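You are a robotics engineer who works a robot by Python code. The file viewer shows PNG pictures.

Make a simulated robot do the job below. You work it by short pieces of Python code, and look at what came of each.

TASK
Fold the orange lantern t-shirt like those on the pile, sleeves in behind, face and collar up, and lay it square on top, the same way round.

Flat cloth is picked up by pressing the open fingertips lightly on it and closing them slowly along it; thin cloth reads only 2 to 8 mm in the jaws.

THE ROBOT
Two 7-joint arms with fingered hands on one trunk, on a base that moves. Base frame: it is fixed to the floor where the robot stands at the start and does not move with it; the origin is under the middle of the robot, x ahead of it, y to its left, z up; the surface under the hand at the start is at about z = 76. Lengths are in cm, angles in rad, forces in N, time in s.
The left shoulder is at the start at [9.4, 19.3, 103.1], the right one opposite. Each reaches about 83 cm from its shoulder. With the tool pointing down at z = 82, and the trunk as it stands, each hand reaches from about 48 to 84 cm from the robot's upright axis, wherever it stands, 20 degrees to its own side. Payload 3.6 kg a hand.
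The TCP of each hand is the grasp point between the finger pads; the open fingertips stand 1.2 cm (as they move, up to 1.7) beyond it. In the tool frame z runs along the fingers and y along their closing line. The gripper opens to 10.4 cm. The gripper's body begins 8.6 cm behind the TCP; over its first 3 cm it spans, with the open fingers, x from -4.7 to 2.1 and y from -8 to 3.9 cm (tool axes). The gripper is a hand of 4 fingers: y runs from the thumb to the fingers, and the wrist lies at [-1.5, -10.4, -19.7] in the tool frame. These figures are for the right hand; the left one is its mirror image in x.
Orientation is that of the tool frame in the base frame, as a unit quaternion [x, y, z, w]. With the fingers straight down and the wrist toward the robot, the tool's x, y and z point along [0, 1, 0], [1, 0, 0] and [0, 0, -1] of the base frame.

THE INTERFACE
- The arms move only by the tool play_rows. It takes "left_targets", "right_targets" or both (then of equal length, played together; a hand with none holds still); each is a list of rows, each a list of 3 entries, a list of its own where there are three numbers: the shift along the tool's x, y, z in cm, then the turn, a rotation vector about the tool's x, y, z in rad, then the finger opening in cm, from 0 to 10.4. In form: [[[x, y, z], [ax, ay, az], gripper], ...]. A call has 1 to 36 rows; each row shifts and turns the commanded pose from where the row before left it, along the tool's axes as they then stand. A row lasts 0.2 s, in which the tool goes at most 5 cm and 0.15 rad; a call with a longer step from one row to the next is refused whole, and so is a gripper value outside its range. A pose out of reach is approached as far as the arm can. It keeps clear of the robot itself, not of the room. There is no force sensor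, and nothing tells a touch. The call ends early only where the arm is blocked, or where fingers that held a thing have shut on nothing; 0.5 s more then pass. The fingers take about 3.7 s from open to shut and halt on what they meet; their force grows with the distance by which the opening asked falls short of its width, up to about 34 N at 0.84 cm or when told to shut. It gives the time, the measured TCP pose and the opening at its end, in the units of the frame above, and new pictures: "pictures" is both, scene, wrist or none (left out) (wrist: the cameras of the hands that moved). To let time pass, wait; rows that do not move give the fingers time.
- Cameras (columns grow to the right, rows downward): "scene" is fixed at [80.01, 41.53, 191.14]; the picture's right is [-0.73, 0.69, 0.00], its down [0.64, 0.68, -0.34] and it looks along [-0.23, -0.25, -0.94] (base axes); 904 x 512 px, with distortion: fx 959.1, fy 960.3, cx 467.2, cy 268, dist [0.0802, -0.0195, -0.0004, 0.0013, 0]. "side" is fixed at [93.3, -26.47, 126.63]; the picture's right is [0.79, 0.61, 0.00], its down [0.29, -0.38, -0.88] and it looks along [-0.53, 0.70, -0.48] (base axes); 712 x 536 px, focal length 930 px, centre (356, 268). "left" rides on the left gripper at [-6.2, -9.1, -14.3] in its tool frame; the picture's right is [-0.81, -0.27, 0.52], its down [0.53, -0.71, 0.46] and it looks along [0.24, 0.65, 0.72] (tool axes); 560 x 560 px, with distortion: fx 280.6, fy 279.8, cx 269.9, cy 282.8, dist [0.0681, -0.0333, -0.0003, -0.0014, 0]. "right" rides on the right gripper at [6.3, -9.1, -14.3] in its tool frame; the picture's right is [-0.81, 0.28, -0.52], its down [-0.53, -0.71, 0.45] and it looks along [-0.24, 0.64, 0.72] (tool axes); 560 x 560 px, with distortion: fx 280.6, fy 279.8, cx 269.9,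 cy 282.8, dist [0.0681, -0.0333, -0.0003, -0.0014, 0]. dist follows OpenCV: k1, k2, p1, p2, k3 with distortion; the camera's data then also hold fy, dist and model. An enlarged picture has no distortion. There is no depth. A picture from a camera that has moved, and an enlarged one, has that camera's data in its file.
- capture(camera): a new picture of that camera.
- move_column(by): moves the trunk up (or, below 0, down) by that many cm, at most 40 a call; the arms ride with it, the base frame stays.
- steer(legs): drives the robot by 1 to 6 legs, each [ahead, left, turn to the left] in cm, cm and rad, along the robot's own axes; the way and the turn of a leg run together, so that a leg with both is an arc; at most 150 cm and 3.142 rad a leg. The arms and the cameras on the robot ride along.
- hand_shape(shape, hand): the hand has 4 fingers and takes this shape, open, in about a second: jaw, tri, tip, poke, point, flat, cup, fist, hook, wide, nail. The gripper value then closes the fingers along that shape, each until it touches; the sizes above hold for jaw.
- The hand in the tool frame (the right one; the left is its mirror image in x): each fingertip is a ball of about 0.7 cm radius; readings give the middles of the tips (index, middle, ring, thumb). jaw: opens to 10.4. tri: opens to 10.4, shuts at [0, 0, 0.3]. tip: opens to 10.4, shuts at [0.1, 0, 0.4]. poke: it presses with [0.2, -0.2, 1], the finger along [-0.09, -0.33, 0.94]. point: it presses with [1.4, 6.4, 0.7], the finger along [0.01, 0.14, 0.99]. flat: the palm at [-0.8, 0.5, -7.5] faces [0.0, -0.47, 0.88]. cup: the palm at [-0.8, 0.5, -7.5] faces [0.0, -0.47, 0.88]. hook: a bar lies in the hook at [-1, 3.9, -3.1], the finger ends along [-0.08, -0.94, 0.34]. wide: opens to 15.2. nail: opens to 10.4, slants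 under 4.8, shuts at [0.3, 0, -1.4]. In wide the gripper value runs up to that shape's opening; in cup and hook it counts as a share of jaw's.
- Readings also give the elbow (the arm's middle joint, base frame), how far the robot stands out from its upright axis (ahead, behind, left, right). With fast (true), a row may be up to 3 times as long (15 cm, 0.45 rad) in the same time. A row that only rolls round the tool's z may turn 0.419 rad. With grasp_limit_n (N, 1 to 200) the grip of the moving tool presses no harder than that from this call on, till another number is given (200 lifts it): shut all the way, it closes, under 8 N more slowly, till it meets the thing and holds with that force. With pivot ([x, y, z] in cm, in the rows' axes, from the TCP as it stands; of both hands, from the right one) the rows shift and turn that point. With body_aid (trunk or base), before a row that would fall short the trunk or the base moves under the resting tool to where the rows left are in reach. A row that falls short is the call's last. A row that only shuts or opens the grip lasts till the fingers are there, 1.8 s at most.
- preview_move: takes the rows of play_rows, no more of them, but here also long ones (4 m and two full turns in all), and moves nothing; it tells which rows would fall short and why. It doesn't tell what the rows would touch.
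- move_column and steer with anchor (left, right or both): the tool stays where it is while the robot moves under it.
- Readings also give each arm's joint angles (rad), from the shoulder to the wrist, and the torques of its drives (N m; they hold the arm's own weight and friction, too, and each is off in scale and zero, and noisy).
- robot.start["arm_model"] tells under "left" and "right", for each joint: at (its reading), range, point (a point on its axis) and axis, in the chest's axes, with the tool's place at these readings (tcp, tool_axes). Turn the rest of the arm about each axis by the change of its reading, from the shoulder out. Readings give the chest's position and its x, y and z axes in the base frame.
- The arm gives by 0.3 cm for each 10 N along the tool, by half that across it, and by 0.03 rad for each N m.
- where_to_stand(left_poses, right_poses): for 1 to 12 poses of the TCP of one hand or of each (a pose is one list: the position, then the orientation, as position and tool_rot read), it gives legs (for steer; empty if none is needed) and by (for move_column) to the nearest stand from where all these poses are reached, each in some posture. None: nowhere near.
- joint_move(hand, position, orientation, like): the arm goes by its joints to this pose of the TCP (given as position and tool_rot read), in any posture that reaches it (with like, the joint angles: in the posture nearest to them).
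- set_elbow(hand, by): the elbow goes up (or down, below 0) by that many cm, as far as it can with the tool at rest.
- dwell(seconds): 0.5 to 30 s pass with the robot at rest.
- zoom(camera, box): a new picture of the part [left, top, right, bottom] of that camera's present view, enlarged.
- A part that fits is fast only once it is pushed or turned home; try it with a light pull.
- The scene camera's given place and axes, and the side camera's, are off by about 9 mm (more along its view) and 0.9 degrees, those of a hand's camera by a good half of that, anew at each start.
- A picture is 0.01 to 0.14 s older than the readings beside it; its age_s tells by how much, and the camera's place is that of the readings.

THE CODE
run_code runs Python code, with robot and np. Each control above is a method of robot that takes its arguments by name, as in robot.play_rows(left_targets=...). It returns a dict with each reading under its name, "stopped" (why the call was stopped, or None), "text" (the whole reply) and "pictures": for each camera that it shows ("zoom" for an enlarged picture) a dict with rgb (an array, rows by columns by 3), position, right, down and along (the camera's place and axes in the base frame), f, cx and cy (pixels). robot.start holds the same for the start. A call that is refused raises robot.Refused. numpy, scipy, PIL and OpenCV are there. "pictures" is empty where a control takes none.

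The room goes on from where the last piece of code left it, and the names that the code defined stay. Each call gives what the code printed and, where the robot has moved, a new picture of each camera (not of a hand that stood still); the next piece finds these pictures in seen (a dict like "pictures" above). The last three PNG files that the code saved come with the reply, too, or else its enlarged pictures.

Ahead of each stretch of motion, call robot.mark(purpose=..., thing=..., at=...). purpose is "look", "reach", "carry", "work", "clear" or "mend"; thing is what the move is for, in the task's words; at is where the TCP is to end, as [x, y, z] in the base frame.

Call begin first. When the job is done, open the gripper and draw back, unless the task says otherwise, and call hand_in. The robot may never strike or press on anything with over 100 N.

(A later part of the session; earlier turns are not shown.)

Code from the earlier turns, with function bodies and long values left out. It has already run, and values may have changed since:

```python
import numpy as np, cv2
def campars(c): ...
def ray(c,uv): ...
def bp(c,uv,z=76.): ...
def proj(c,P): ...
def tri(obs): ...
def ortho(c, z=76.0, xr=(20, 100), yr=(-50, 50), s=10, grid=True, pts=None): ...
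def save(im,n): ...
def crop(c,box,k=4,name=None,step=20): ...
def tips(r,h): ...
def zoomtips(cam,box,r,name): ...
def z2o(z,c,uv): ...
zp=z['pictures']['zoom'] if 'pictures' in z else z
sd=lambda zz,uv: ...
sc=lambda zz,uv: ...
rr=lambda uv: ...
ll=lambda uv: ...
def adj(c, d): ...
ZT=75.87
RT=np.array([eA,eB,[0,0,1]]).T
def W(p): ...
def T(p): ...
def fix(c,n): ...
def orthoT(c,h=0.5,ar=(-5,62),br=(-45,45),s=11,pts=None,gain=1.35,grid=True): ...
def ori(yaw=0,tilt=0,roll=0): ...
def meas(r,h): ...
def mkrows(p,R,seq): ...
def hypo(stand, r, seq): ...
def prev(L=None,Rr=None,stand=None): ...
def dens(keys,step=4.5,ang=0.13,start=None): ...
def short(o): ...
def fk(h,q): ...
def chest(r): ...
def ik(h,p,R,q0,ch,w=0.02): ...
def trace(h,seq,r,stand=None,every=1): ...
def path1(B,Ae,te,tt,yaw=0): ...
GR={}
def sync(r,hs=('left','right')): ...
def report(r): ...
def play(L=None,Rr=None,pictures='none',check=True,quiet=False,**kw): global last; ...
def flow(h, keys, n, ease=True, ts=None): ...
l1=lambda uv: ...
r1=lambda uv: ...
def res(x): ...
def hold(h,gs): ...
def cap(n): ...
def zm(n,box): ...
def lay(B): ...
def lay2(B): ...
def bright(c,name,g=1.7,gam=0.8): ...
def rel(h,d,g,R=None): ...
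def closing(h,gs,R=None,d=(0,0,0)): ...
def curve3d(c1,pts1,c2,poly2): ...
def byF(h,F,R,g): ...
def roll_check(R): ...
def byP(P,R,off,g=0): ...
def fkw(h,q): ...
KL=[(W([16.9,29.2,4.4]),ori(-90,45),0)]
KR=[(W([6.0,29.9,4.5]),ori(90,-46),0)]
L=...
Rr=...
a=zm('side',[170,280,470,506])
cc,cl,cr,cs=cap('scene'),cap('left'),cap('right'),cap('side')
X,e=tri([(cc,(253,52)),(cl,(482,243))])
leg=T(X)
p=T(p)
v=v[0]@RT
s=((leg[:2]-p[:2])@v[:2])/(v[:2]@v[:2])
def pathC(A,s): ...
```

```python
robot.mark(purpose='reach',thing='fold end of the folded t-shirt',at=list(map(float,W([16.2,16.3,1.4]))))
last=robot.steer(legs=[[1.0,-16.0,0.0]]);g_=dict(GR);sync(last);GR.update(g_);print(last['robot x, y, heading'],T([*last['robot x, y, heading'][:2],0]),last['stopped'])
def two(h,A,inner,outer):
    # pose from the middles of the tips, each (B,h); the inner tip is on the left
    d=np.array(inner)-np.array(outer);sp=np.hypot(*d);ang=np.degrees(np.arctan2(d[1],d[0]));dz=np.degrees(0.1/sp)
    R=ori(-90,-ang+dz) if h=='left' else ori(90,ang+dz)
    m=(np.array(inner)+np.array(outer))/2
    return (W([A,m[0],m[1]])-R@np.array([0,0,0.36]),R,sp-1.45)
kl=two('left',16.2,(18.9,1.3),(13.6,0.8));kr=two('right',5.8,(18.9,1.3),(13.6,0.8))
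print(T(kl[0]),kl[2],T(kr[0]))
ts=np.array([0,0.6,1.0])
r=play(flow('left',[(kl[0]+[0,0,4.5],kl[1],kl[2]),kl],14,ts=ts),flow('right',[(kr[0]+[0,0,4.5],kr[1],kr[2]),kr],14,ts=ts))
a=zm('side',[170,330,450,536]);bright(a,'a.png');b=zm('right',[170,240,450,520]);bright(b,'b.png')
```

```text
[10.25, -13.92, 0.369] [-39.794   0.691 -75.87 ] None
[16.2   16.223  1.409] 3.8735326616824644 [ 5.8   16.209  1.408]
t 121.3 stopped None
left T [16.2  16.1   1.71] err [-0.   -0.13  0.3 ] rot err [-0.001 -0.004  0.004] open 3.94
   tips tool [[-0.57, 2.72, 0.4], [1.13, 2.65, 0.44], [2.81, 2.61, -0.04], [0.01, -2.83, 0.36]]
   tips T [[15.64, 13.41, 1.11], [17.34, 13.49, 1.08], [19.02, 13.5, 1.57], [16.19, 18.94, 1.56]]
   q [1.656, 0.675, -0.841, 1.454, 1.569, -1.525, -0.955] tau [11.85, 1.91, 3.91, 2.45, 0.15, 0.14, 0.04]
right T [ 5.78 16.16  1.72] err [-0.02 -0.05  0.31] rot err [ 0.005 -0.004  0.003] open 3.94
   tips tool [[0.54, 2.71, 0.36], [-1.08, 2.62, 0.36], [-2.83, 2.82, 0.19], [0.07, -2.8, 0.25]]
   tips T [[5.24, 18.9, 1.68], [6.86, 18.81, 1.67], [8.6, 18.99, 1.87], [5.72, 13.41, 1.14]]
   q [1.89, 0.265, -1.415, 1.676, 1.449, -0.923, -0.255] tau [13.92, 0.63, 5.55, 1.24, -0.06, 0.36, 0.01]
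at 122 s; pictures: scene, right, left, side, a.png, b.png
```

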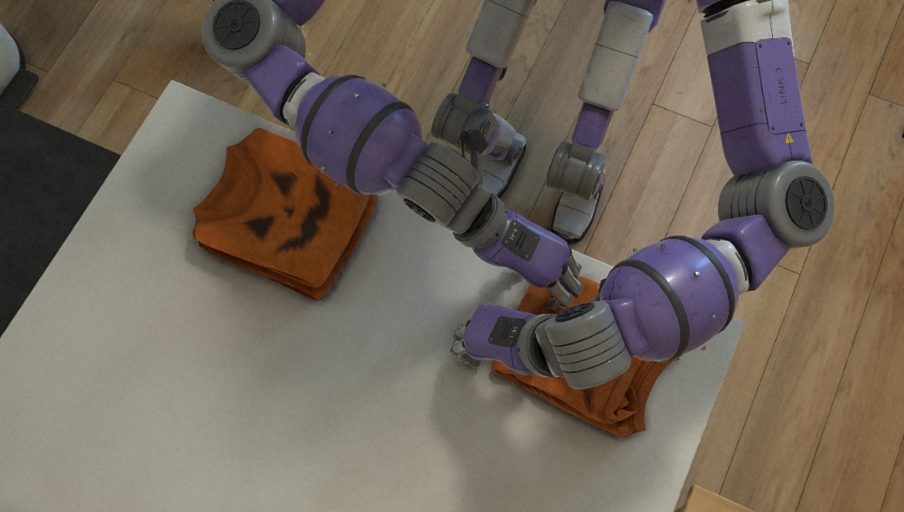

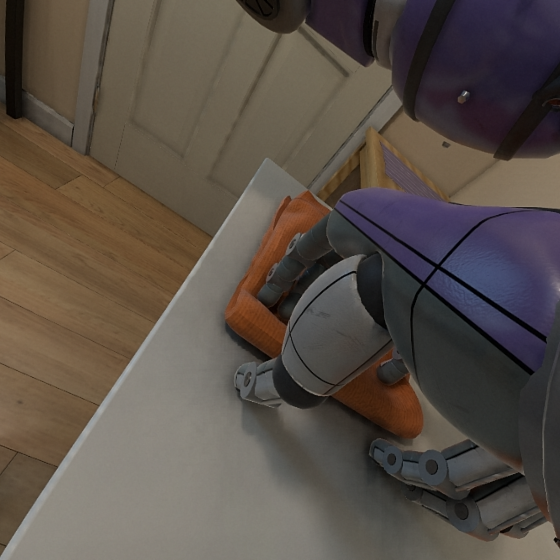

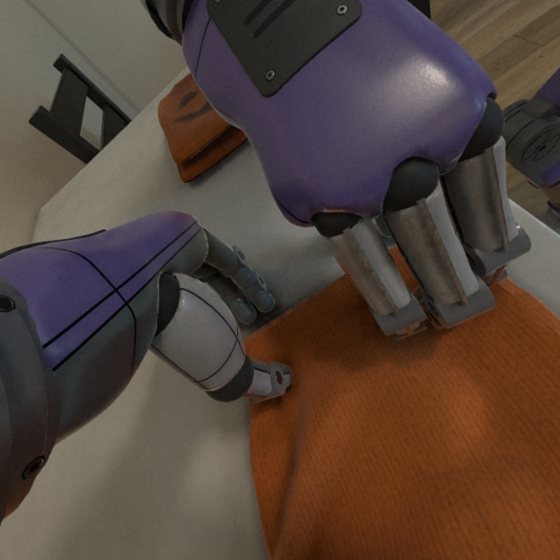

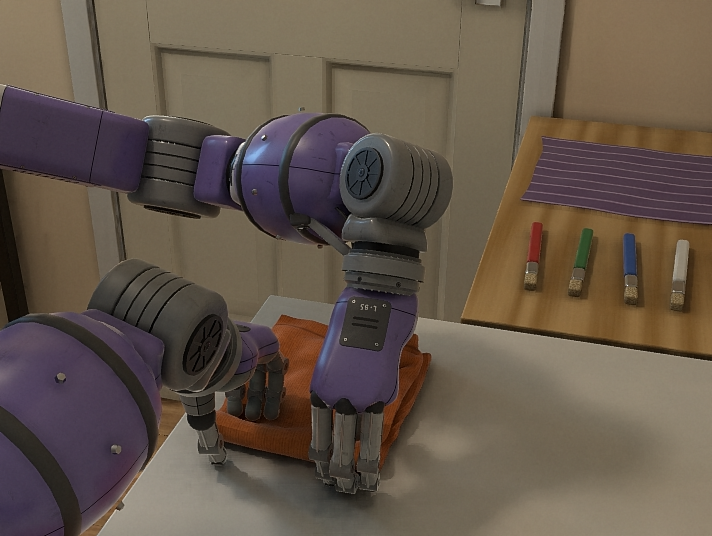

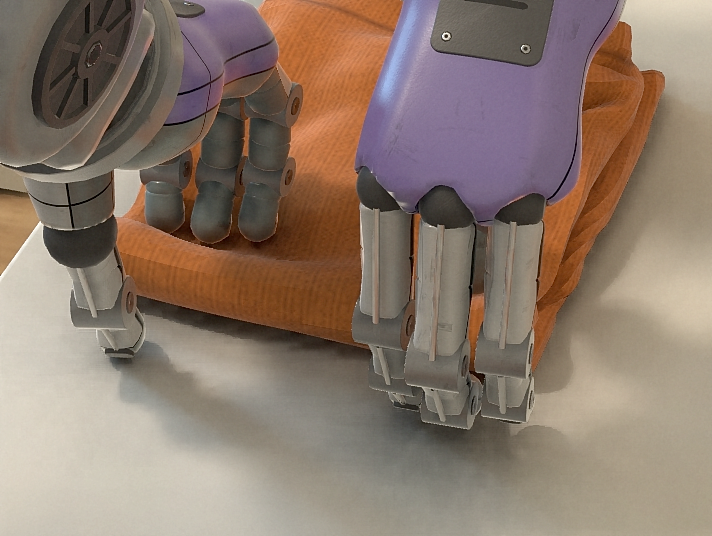

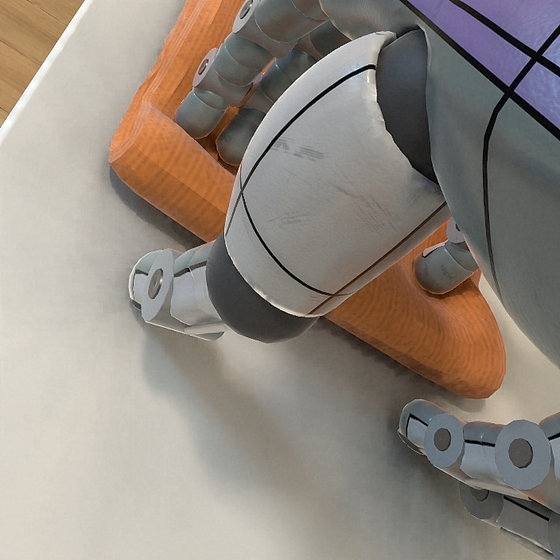

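```python
robot.mark(purpose='work',thing='grip the fold end of the folded t-shirt',at=list(map(float,W([16.2,17.6,1.4]))))
gs=[3.45,3.05,2.65,2.25,1.9,1.6,1.3,0,0,0];ge=[3.45,3.05,2.65,2.25,1.9,1.6,1.3,0.9,0.8,0.8]
def cseq(h,A):
    out=[]
    for i,(g,e) in enumerate(zip(gs,ge)):
        t=min(1,(i+1)/8);inn=(18.9-0.2*t,1.32+0.05*t);dh=inn[1]-0.76
        o=(inn[0]-np.sqrt((e+1.45)**2-dh**2),0.76)
        p,R,_=two(h,A,inn,o);out.append((p,R,g))
    return out
r=play(cseq('left',16.2),cseq('right',5.8),grasp_limit_n=18)
a=zm('side',[170,330,450,536]);bright(a,'a.png');b=zm('right',[170,240,450,520]);bright(b,'b.png')
```

```text
t 124.0 stopped None
left T [16.19 17.36  1.65] err [-0.01 -0.18  0.23] rot err [-0.    -0.003  0.002] open 1.25
   tips tool [[-0.59, 1.1, 0.37], [1.11, 1.14, 0.3], [2.84, 0.92, -0.05], [-0.09, -0.91, 0.11]]
   tips T [[15.6, 16.37, 1.04], [17.3, 16.32, 1.1], [19.03, 16.46, 1.5], [16.1, 18.27, 1.75]]
   q [1.712, 0.661, -0.906, 1.47, 1.471, -1.593, -0.899] tau [13.13, 2.38, 5.11, 2.11, -0.11, 0.11, -0.03]
right T [ 5.84 17.36  1.66] err [ 0.04 -0.15  0.25] rot err [ 0.005 -0.005  0.002] open 1.22
   tips tool [[0.64, 1.37, 0.37], [-1.13, 1.31, 0.37], [-2.83, 0.83, 0.11], [0.16, -0.5, -0.05]]
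   tips T [[5.19, 18.77, 1.74], [6.96, 18.72, 1.73], [8.66, 18.19, 1.83], [5.68, 16.87, 1.55]]
   q [1.765, 0.319, -1.351, 1.698, 1.485, -0.761, -0.394] tau [14.88, 0.03, 5.97, 1.99, 0.17, 0.61, 0.08]
at 125 s; pictures: scene, right, left, side, a.png, b.png
```

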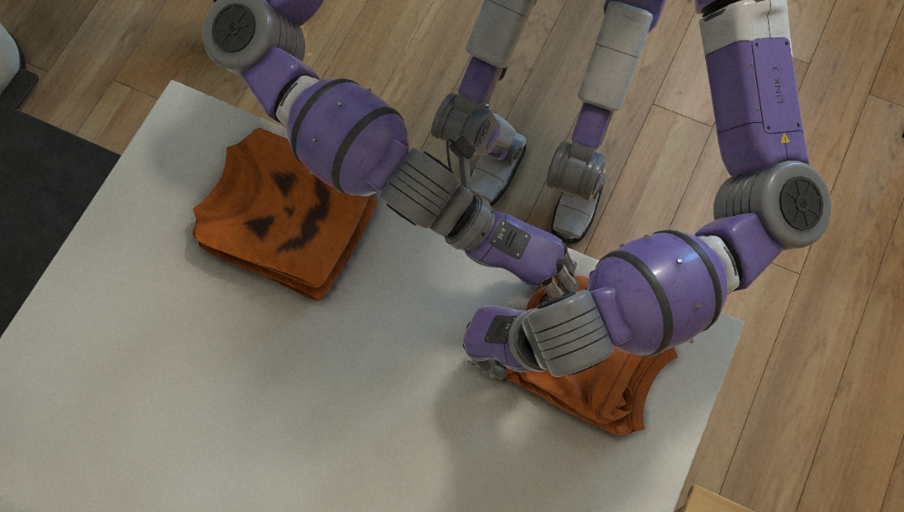

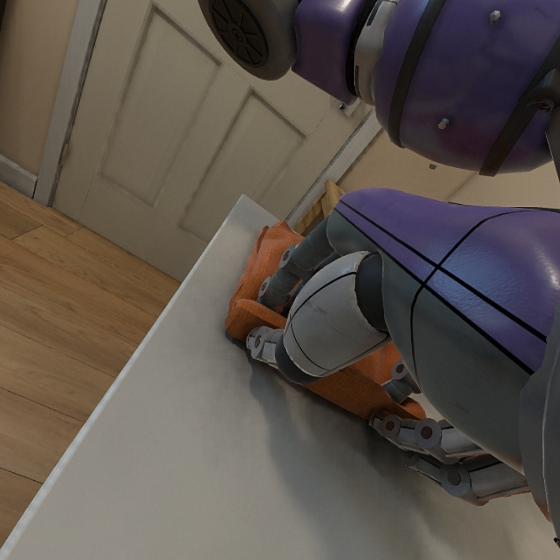

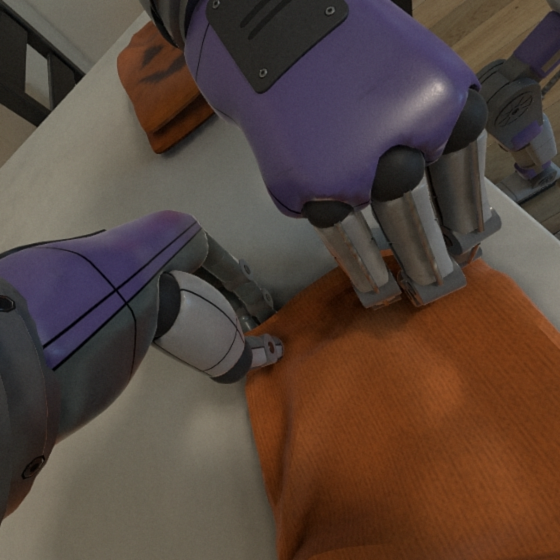

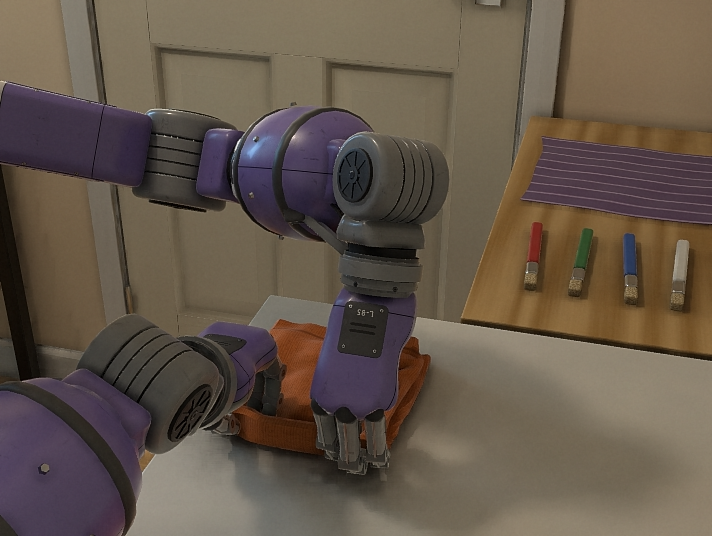

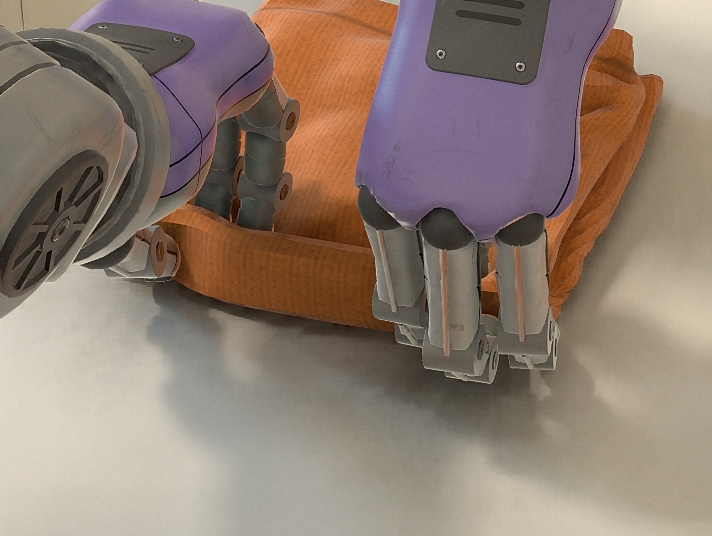

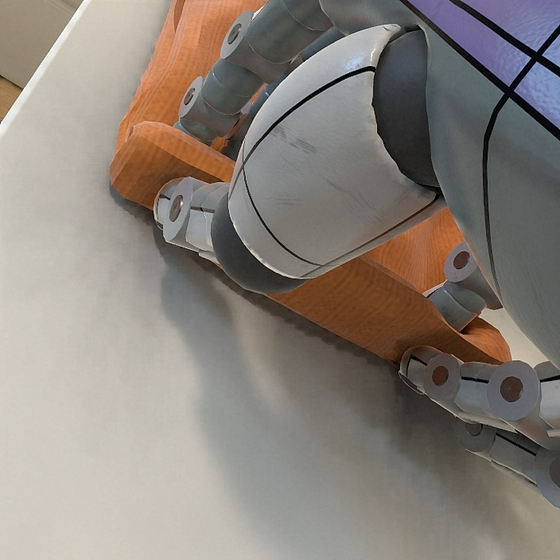

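```python
robot.mark(purpose='carry',thing='folded t-shirt to the pile',at=list(map(float,W([16.4,-10,6]))))
def both(keys,n,ts=None,AL=16.2,AR=5.8,**kw):
    # keys: (dA,B,h,lean[,g]) ; lean>0: fingers point to the right
    KL=[(W([AL+k[0],k[1],k[2]]),ori(-90,k[3]),k[4] if len(k)>4 else 0) for k in keys];KR=[(W([AR+k[0],k[1],k[2]]),ori(90,-k[3]),k[4] if len(k)>4 else 0) for k in keys]
    return play(flow('left',KL,n,ts=ts),flow('right',KR,n,ts=ts),**kw)
r=both([(0,17.8,6,-18),(0,19.5,13,-14),(0,20,22.5,0)],15,ts=np.array([0,0.24,0.56,1]))
a=zm('side',[130,200,530,500]);bright(a,'a.png')
```

```text
t 130.0 stopped None
left T [16.15 19.94 22.58] err [-0.05 -0.06  0.08] rot err [ 0.004 -0.001 -0.002] open 0.38
   tips tool [[-0.41, 1.02, 0.38], [1.0, 0.82, 0.44], [2.83, 0.25, 0.02], [-0.04, -0.85, 0.2]]
   tips T [[15.74, 18.92, 22.2], [17.15, 19.12, 22.14], [18.98, 19.68, 22.56], [16.12, 20.79, 22.38]]
   q [2.084, 0.691, -0.792, 1.285, 1.826, -1.838, -0.859] tau [15.09, 0.11, 5.32, 1.96, 0.49, 0.4, 0.1]
right T [ 5.77 19.87 22.54] err [-0.03 -0.13  0.04] rot err [ 0.006 -0.001  0.   ] open 0.67
   tips tool [[0.49, 1.18, 0.34], [-1.14, 1.1, 0.36], [-2.72, 0.68, 0.14], [0.18, -0.71, 0.14]]
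   tips T [[5.28, 21.05, 22.21], [6.91, 20.97, 22.19], [8.49, 20.55, 22.41], [5.59, 19.16, 22.4]]
   q [2.325, 0.028, -1.227, 1.415, 1.735, -1.286, -0.148] tau [17.59, 1.11, 7.44, -0.5, 0.58, 0.95, 0.05]
at 131 s; pictures: scene, right, left, side, a.png
```

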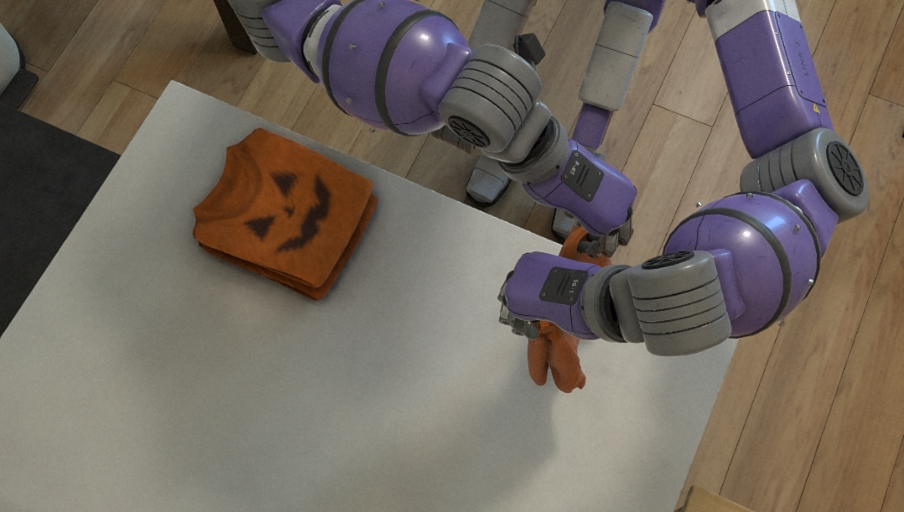

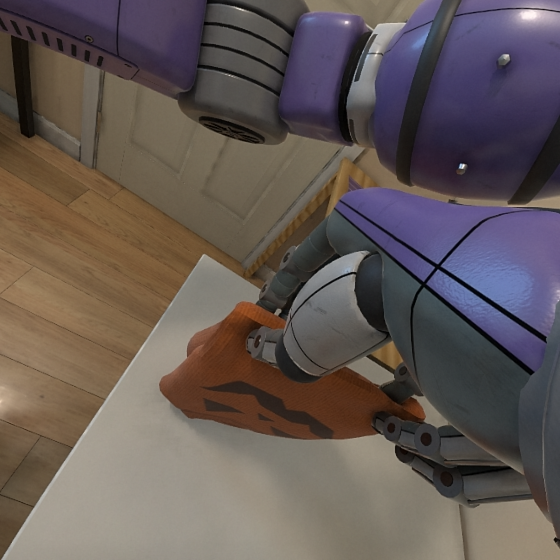

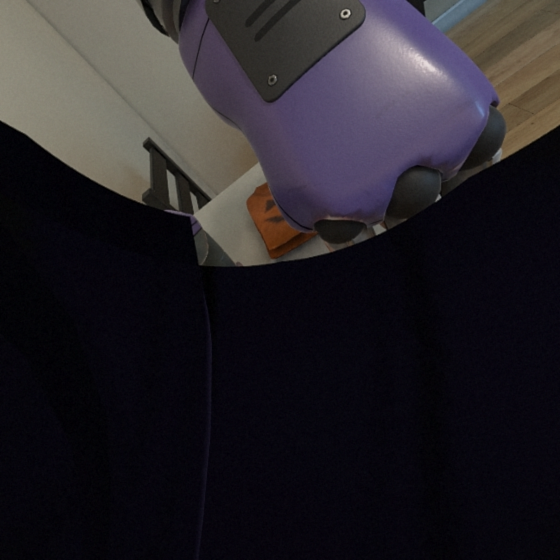

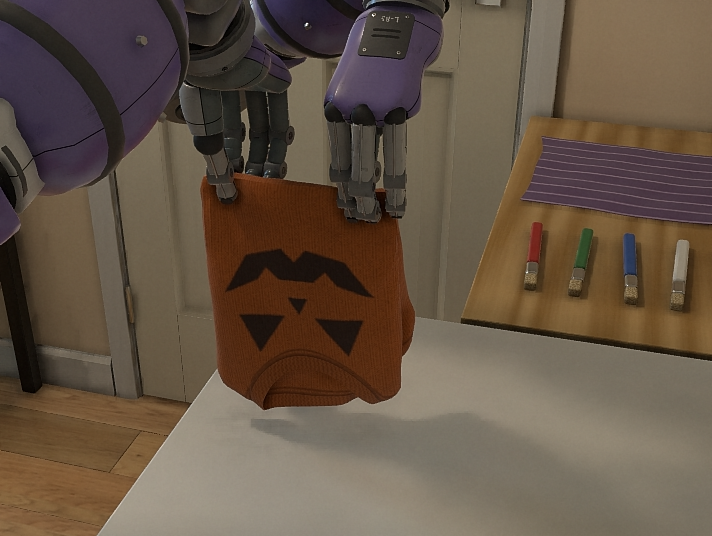

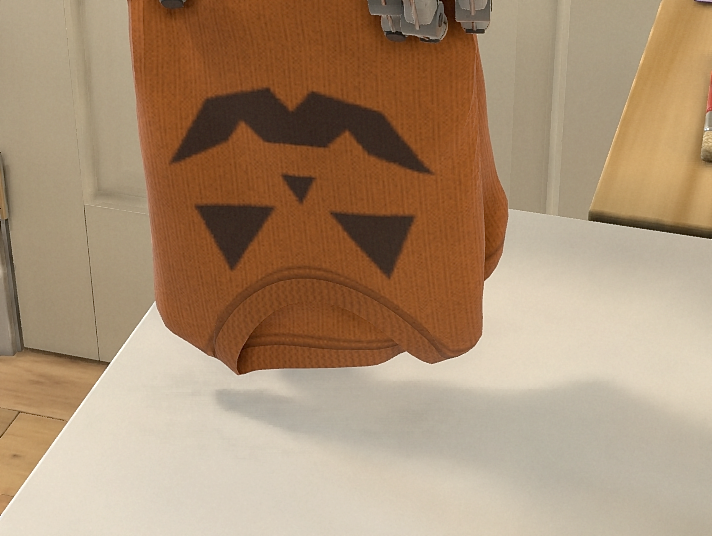

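```python
cc,cr,cs=cap('scene'),cap('right'),cap('side')
b=zm('right',[140,310,360,470]);bright(b,'b.png');c=zm('scene',[500,310,620,400]);bright(c,'c.png')
ch=chest(last)
def camclear(h,q):
    p,R,pts=fkw(h,q);cam=p+R@np.array([-6.2 if h=='left' else 6.3,-9.1,-14.3])
    e,w=pts[3],pts[5];u=(e-w)/np.linalg.norm(e-w);s=(cam-w)@u
    return round(float(s),1),round(float(np.linalg.norm(cam-w-s*u)),1)
print('now',camclear('left',np.array(last['left_joint angles'])),camclear('right',np.array(last['right_joint angles'])))
print('earlier (edge of view)',camclear('left',np.array([1.719,0.695,-0.6,1.227,1.967,-1.611,-1.105])),'clear',camclear('left',np.array([1.712,0.661,-0.906,1.47,1.471,-1.593,-0.899])))
q=np.array(last['left_joint angles'])
for B,hh,l in[(10,24,8),(0,24.5,18),(-12,24.5,30),(-22,24,42),(-19,18,45),(-14,11,48),(-10,6,50),(-5,7,45)]:
    q,e=ik('left',W([16.2,B,hh]),ori(-90,l),q,ch);print(B,np.round(q,2),camclear('left',q))
for uv in[(265,408),(372,404),(218,375),(400,388)]:
    p,v=ray(cs,[uv]);p=T(p);v=v[0]@RT;print(uv,[np.round(p+v*(B-p[1])/v[1],1) for B in(20,22)])
```

```text
now (8.7, 3.8) (2.6, 9.3)
earlier (edge of view) (8.4, 4.6) clear (7.7, 5.6)
10 [ 2.08  0.57 -0.81  1.35  1.87 -1.66 -0.71] (7.6, 5.7)
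0 [ 2.03  0.43 -0.81  1.38  1.85 -1.44 -0.62] (6.2, 7.2)
-12 [ 1.96  0.22 -0.82  1.33  1.79 -1.18 -0.61] (4.4, 8.4)
-22 [ 1.88  0.01 -0.82  1.21  1.77 -0.95 -0.73] (3.1, 9.0)
-19 [ 1.7   0.09 -0.8   1.3   1.81 -0.93 -0.87] (3.3, 8.9)
-14 [ 1.51  0.18 -0.72  1.33  1.89 -0.98 -1.09] (4.1, 8.6)
-10 [ 1.39  0.22 -0.64  1.28  1.96 -1.06 -1.27] (4.8, 8.2)
-5 [ 1.41  0.34 -0.63  1.37  1.95 -1.12 -1.17] (5.3, 7.9)
(265, 408) [array([ 7.3, 20. ,  1.4]), array([ 6.5, 22. , -0.2])]
(372, 404) [array([17.1, 20. ,  3.9]), array([16.6, 22. ,  2.4])]
(218, 375) [array([ 3. , 20. ,  4.1]), array([ 2.1, 22. ,  2.6])]
(400, 388) [array([19.5, 20. ,  6.1]), array([19. , 22. ,  4.6])]
at 136 s; pictures: b.png, c.png
```

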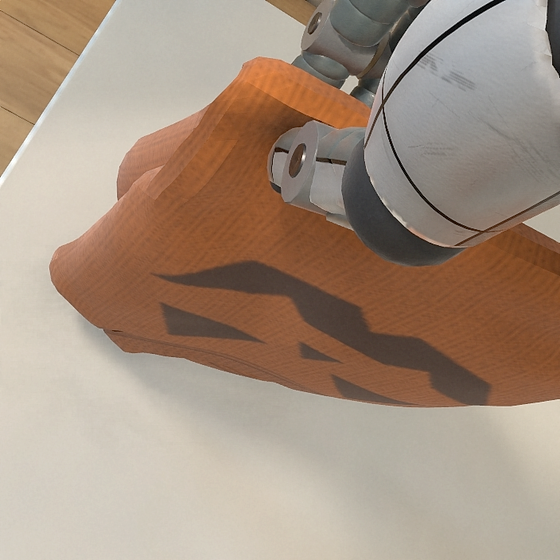

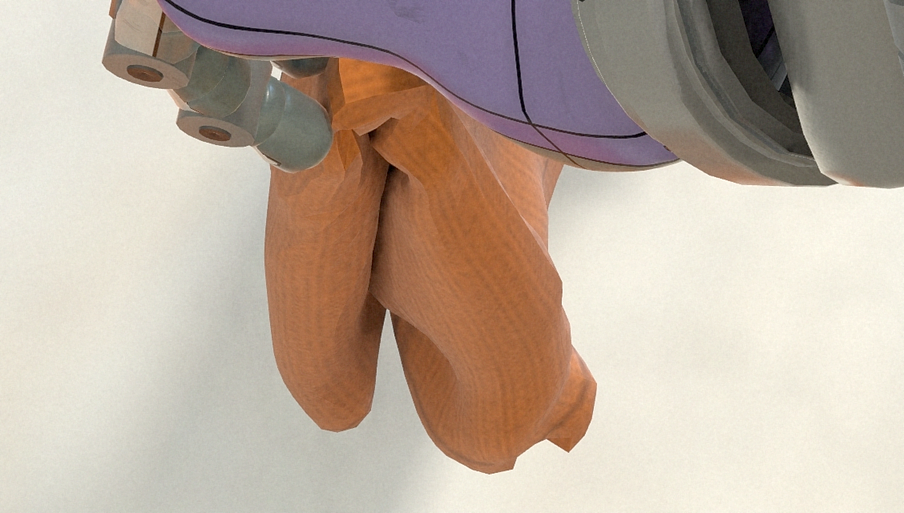

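```python
r=both([(0,10,24.8,8),(0,-8,25.2,26),(0,-23,24.6,45)],20,ts=np.array([0,0.25,0.66,1]))
cc,cl,cr,cs=cap('scene'),cap('left'),cap('right'),cap('side')
```

```text
t 142.9 stopped None
left T [ 16.19 -23.08  24.68] err [-0.01 -0.08  0.08] rot err [-0.     0.002  0.002] open 0.38
   tips tool [[-0.41, 1.02, 0.38], [1.0, 0.82, 0.44], [2.83, 0.25, 0.02], [-0.06, -0.79, 0.23]]
   tips T [[15.78, -24.07, 25.13], [17.19, -23.97, 24.95], [19.02, -23.26, 24.84], [16.13, -22.68, 23.96]]
   q [1.864, -0.026, -0.792, 1.189, 1.768, -0.93, -0.752] tau [15.77, -1.61, 5.16, 4.48, 0.6, 0.73, 0.11]
right T [  5.76 -23.11  24.55] err [-0.04 -0.11 -0.05] rot err [-0.002  0.004  0.001] open 0.49
   tips tool [[0.58, 1.0, 0.35], [-1.02, 0.87, 0.39], [-2.77, 0.5, -0.01], [0.14, -0.82, 0.21]]
   tips T [[5.17, -22.65, 23.6], [6.77, -22.77, 23.65], [8.53, -22.75, 24.19], [5.62, -23.84, 24.98]]
   q [2.648, 0.792, -1.548, 1.778, 1.88, -1.953, -0.559] tau [14.65, -2.01, 6.0, -2.44, 0.07, -0.16, 0.05]
at 145 s; pictures: scene, right, left, side
```

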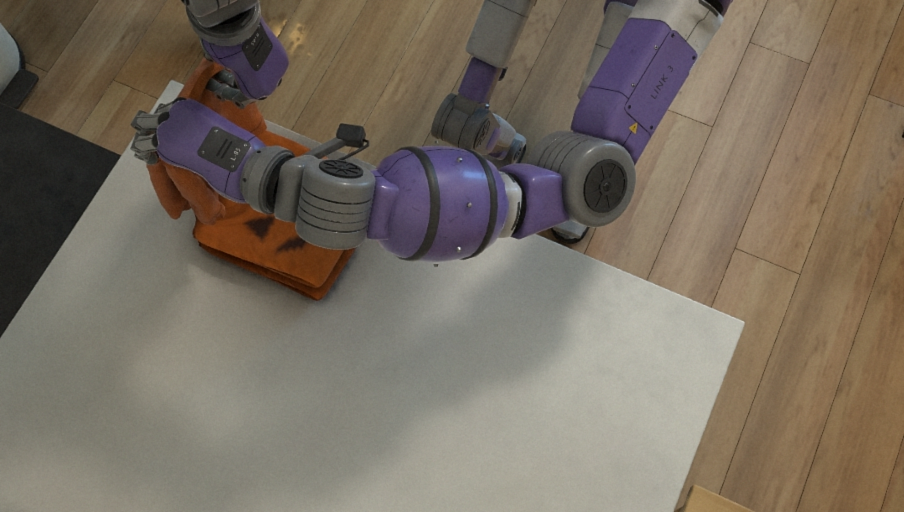

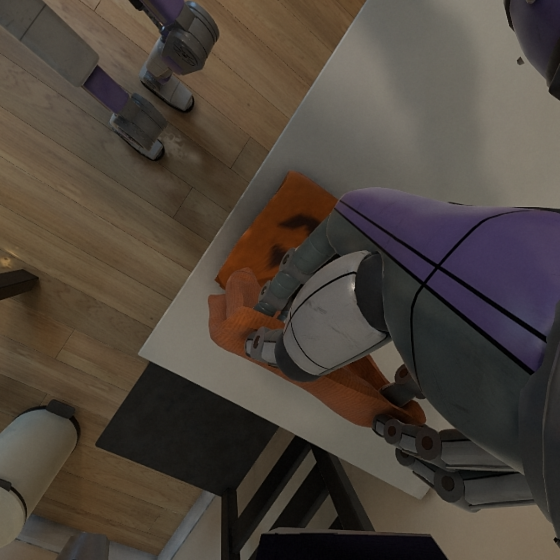

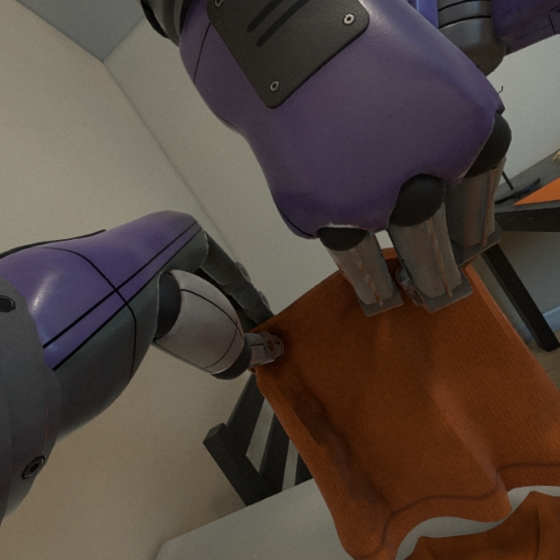

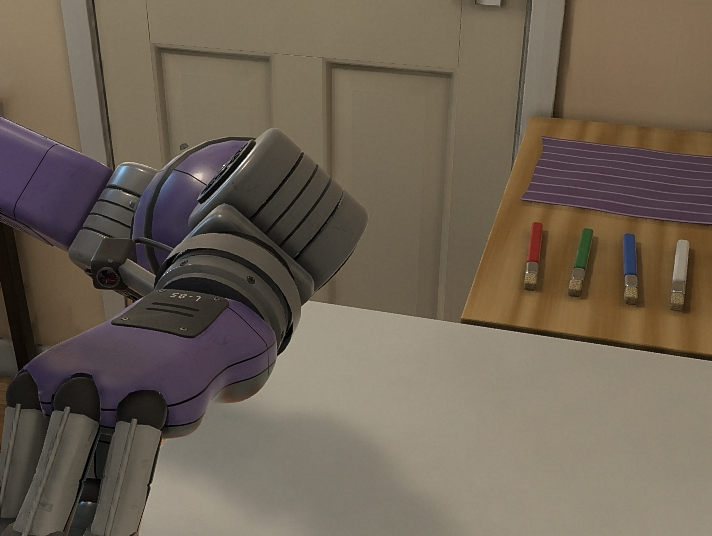

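```python
a=zm('scene',[120,130,270,260]);bright(a,'a.png');b=zm('right',[180,240,330,390]);bright(b,'b.png');c=zm('left',[300,330,560,560]);bright(c,'c.png')
def atA(c,uv,A):
    p,v=ray(c,[uv]);p=T(p);v=v[0]@RT;return np.round(p+v*(A-p[0])/v[0],1)
def atH(c,uv,h): return np.round(T(bp(c,[uv],ZT+h))[0],1)
print('collar half far',[atH(cc,(176,218),h) for h in(6,8,10)],'hem far',[atH(cc,(207,224),h) for h in(6,8,10)])
print('near: collar',[atH(cr,(210,298),h) for h in(6,8,10)],'hem',[atH(cr,(241,269),h) for h in(6,8,10)])
print('hem far',T(tri([(cc,(207,224)),(cl,(372,558))])[0]),'hem mid',[atH(cl,(490,520),h) for h in(6,8,10)])
```

```text
collar half far [array([ 19., -27.,   6.]), array([ 19.5, -26. ,   8. ]), array([ 20. , -25.1,  10. ])] hem far [array([ 18.1, -23.2,   6. ]), array([ 18.6, -22.3,   8. ]), array([ 19.1, -21.4,  10. ])]
near: collar [array([  3.7, -27.4,   6. ]), array([  3.5, -26.9,   8. ]), array([  3.3, -26.5,  10. ])] hem [array([  4.9, -22.3,   6. ]), array([  4.6, -22.1,   8. ]), array([  4.4, -22. ,  10. ])]
hem far [ 18.443 -22.543   7.603] hem mid [array([ 10.4, -23.9,   6. ]), array([ 10.3, -22.3,   8. ]), array([ 10.2, -20.7,  10. ])]
at 145 s; pictures: a.png, b.png, c.png
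```

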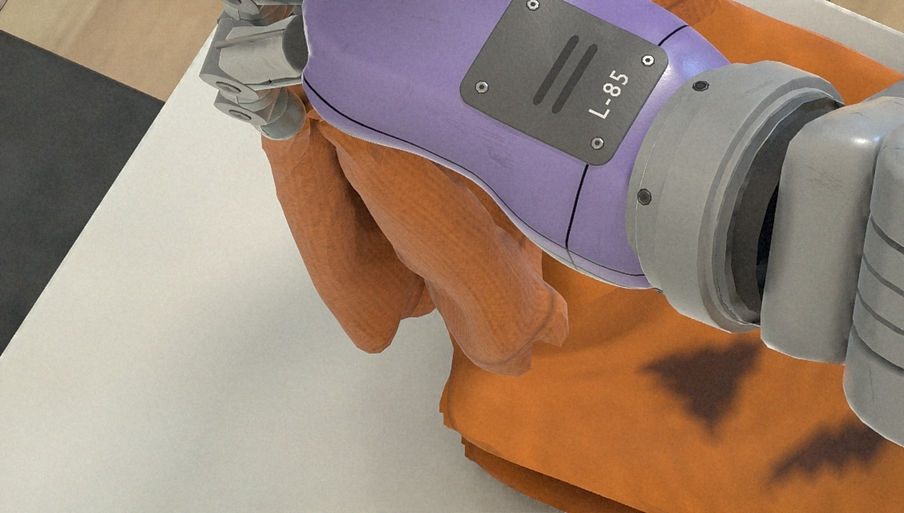

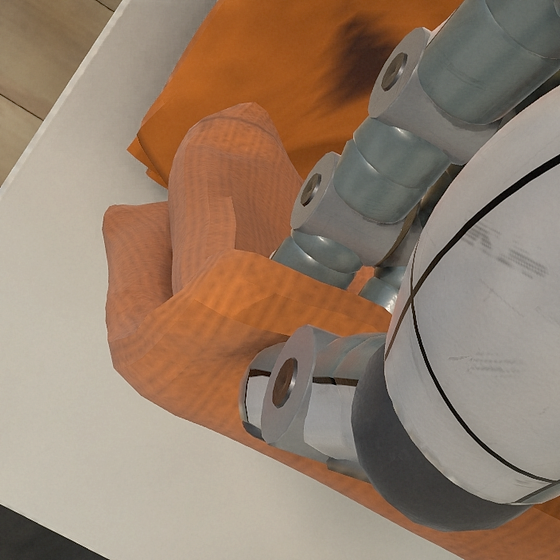

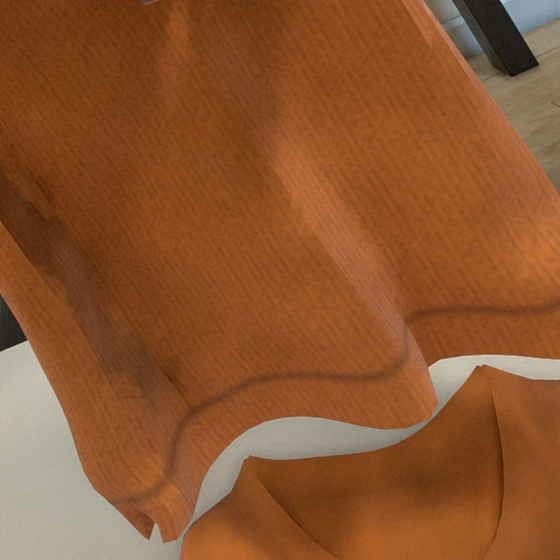

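```python
print('pile tips',[np.round(T(tri([(fix(zp,'scene'),u),(c,v)])[0]),2) for u,v in(((318,110),(484,365)),((238,256),(248,456)))])
r=both([(0,-26.2,22.0,43),(0,-25.6,19.7,44),(0,-21.5,18.8,46),(0,-16.8,15.8,48)],15,ts=np.array([0,0.25,0.43,0.7,1]))
cc,cl,cr=cap('scene'),cap('left'),cap('right')
a=zm('scene',[130,110,330,290]);bright(a,'a.png');b=zm('right',[140,220,380,460]);bright(b,'b.png')
```

```text
pile tips [array([  6.62, -27.95,   2.29]), array([ 16.19, -27.47,   2.27])]
t 148.0 stopped None
left T [ 16.24 -16.78  15.84] err [0.04 0.02 0.04] rot err [ 0.002  0.    -0.004] open 0.38
   tips tool [[-0.41, 1.02, 0.38], [1.0, 0.82, 0.44], [2.83, 0.25, 0.02], [-0.06, -0.79, 0.23]]
   tips T [[15.82, -17.74, 16.34], [17.23, -17.66, 16.15], [19.07, -16.97, 16.01], [16.18, -16.42, 15.1]]
   q [1.695, 0.204, -0.904, 1.325, 2.03, -0.843, -1.018] tau [16.08, -1.61, 5.97, 3.83, 0.76, 0.47, 0.08]
right T [  5.86 -16.87  15.78] err [ 0.06 -0.07 -0.02] rot err [ 0.007 -0.003  0.001] open 0.49
   tips tool [[0.58, 1.0, 0.35], [-1.02, 0.87, 0.39], [-2.77, 0.5, -0.01], [0.14, -0.82, 0.21]]
   tips T [[5.28, -16.46, 14.8], [6.88, -16.57, 14.88], [8.63, -16.52, 15.43], [5.72, -17.58, 16.24]]
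   q [2.498, 0.653, -1.62, 1.876, 1.763, -1.798, -0.36] tau [15.38, 0.85, 6.67, -1.84, 0.05, -0.07, -0.03]
at 148 s; pictures: scene, right, left, side, a.png, b.png
```

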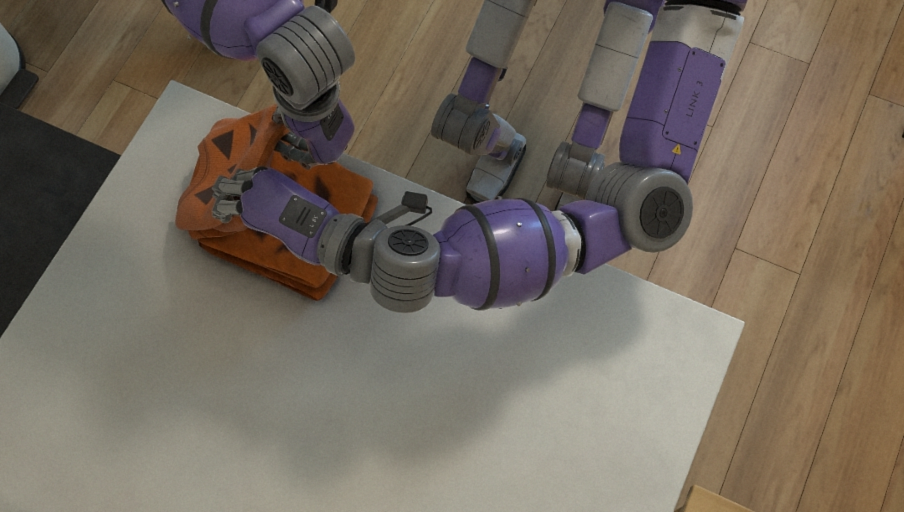

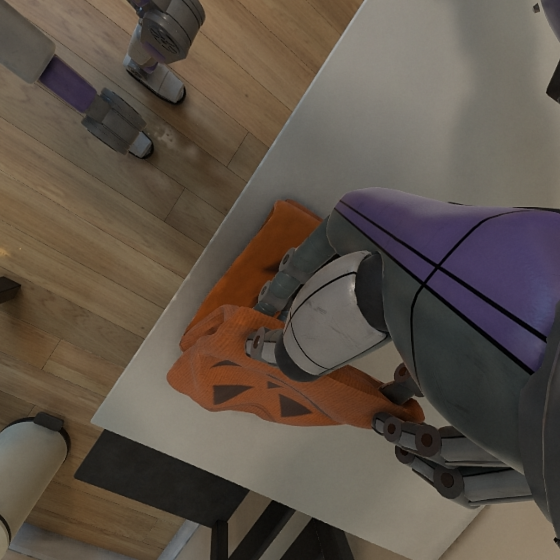

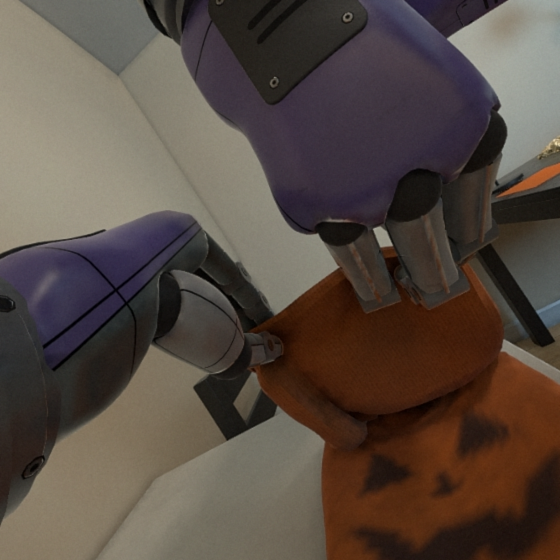

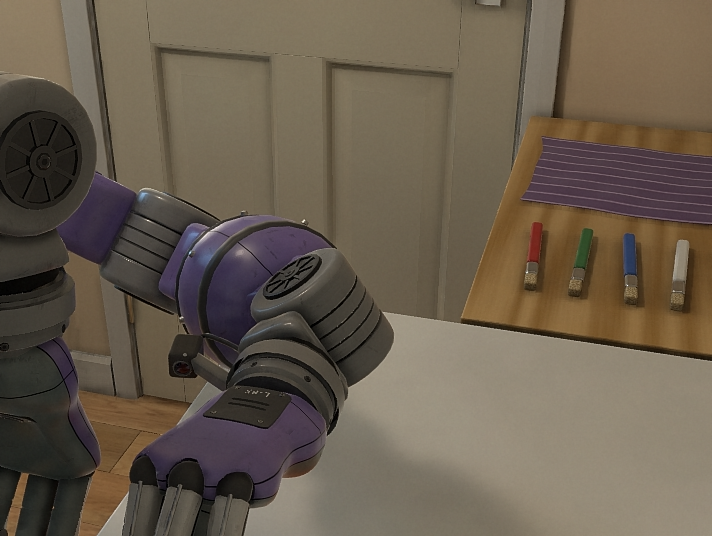

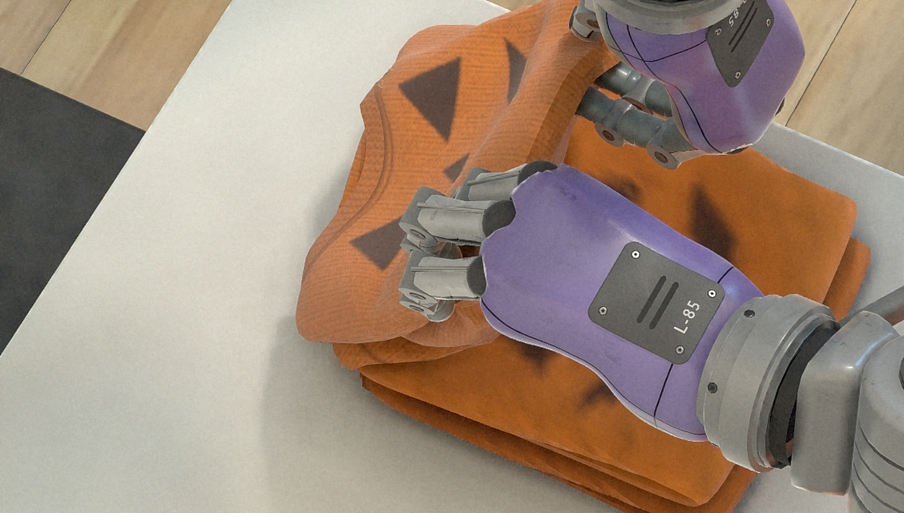

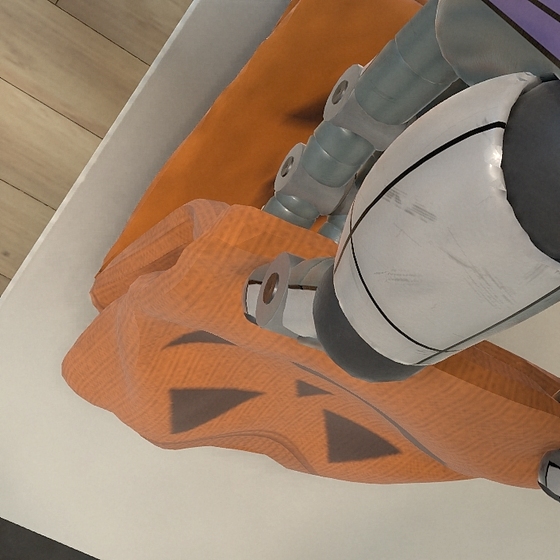

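```python
r=both([(0,-13.2,11.6,50),(0,-10.2,6.7,52)],12)
cc,cl,cr=cap('scene'),cap('left'),cap('right')
a=zm('scene',[160,100,400,320]);bright(a,'a.png');b=zm('right',[100,240,420,560]);bright(b,'b.png')
save(orthoT(a,h=5.5,ar=(-3,27),br=(-35,0),s=25),'c.png')
```

```text
t 151.3 stopped None
left T [ 16.23 -10.21   6.78] err [ 0.03 -0.01  0.08] rot err [-0.003  0.001  0.002] open 0.38
   tips tool [[-0.41, 1.02, 0.38], [1.0, 0.82, 0.44], [2.83, 0.39, 0.01], [-0.06, -0.79, 0.23]]
   tips T [[15.82, -11.14, 7.35], [17.23, -11.06, 7.16], [19.06, -10.46, 7.08], [16.16, -9.91, 6.02]]
   q [1.438, 0.279, -0.757, 1.283, 2.128, -0.981, -1.333] tau [14.69, -0.3, 4.81, 4.99, 0.86, 0.28, 0.1]
right T [  5.81 -10.29   6.65] err [ 0.01 -0.09 -0.05] rot err [ 0.001 -0.003 -0.001] open 0.49
   tips tool [[0.58, 1.0, 0.35], [-1.02, 0.87, 0.39], [-2.77, 0.5, -0.01], [0.14, -0.82, 0.21]]
   tips T [[5.23, -9.95, 5.65], [6.83, -10.07, 5.73], [8.58, -9.98, 6.27], [5.67, -10.96, 7.17]]
   q [2.342, 0.415, -1.737, 1.81, 1.613, -1.689, -0.195] tau [16.27, 1.06, 7.09, -0.65, 0.17, -0.2, -0.07]
at 151 s; pictures: scene, right, left, side, a.png, b.png, c.png
```

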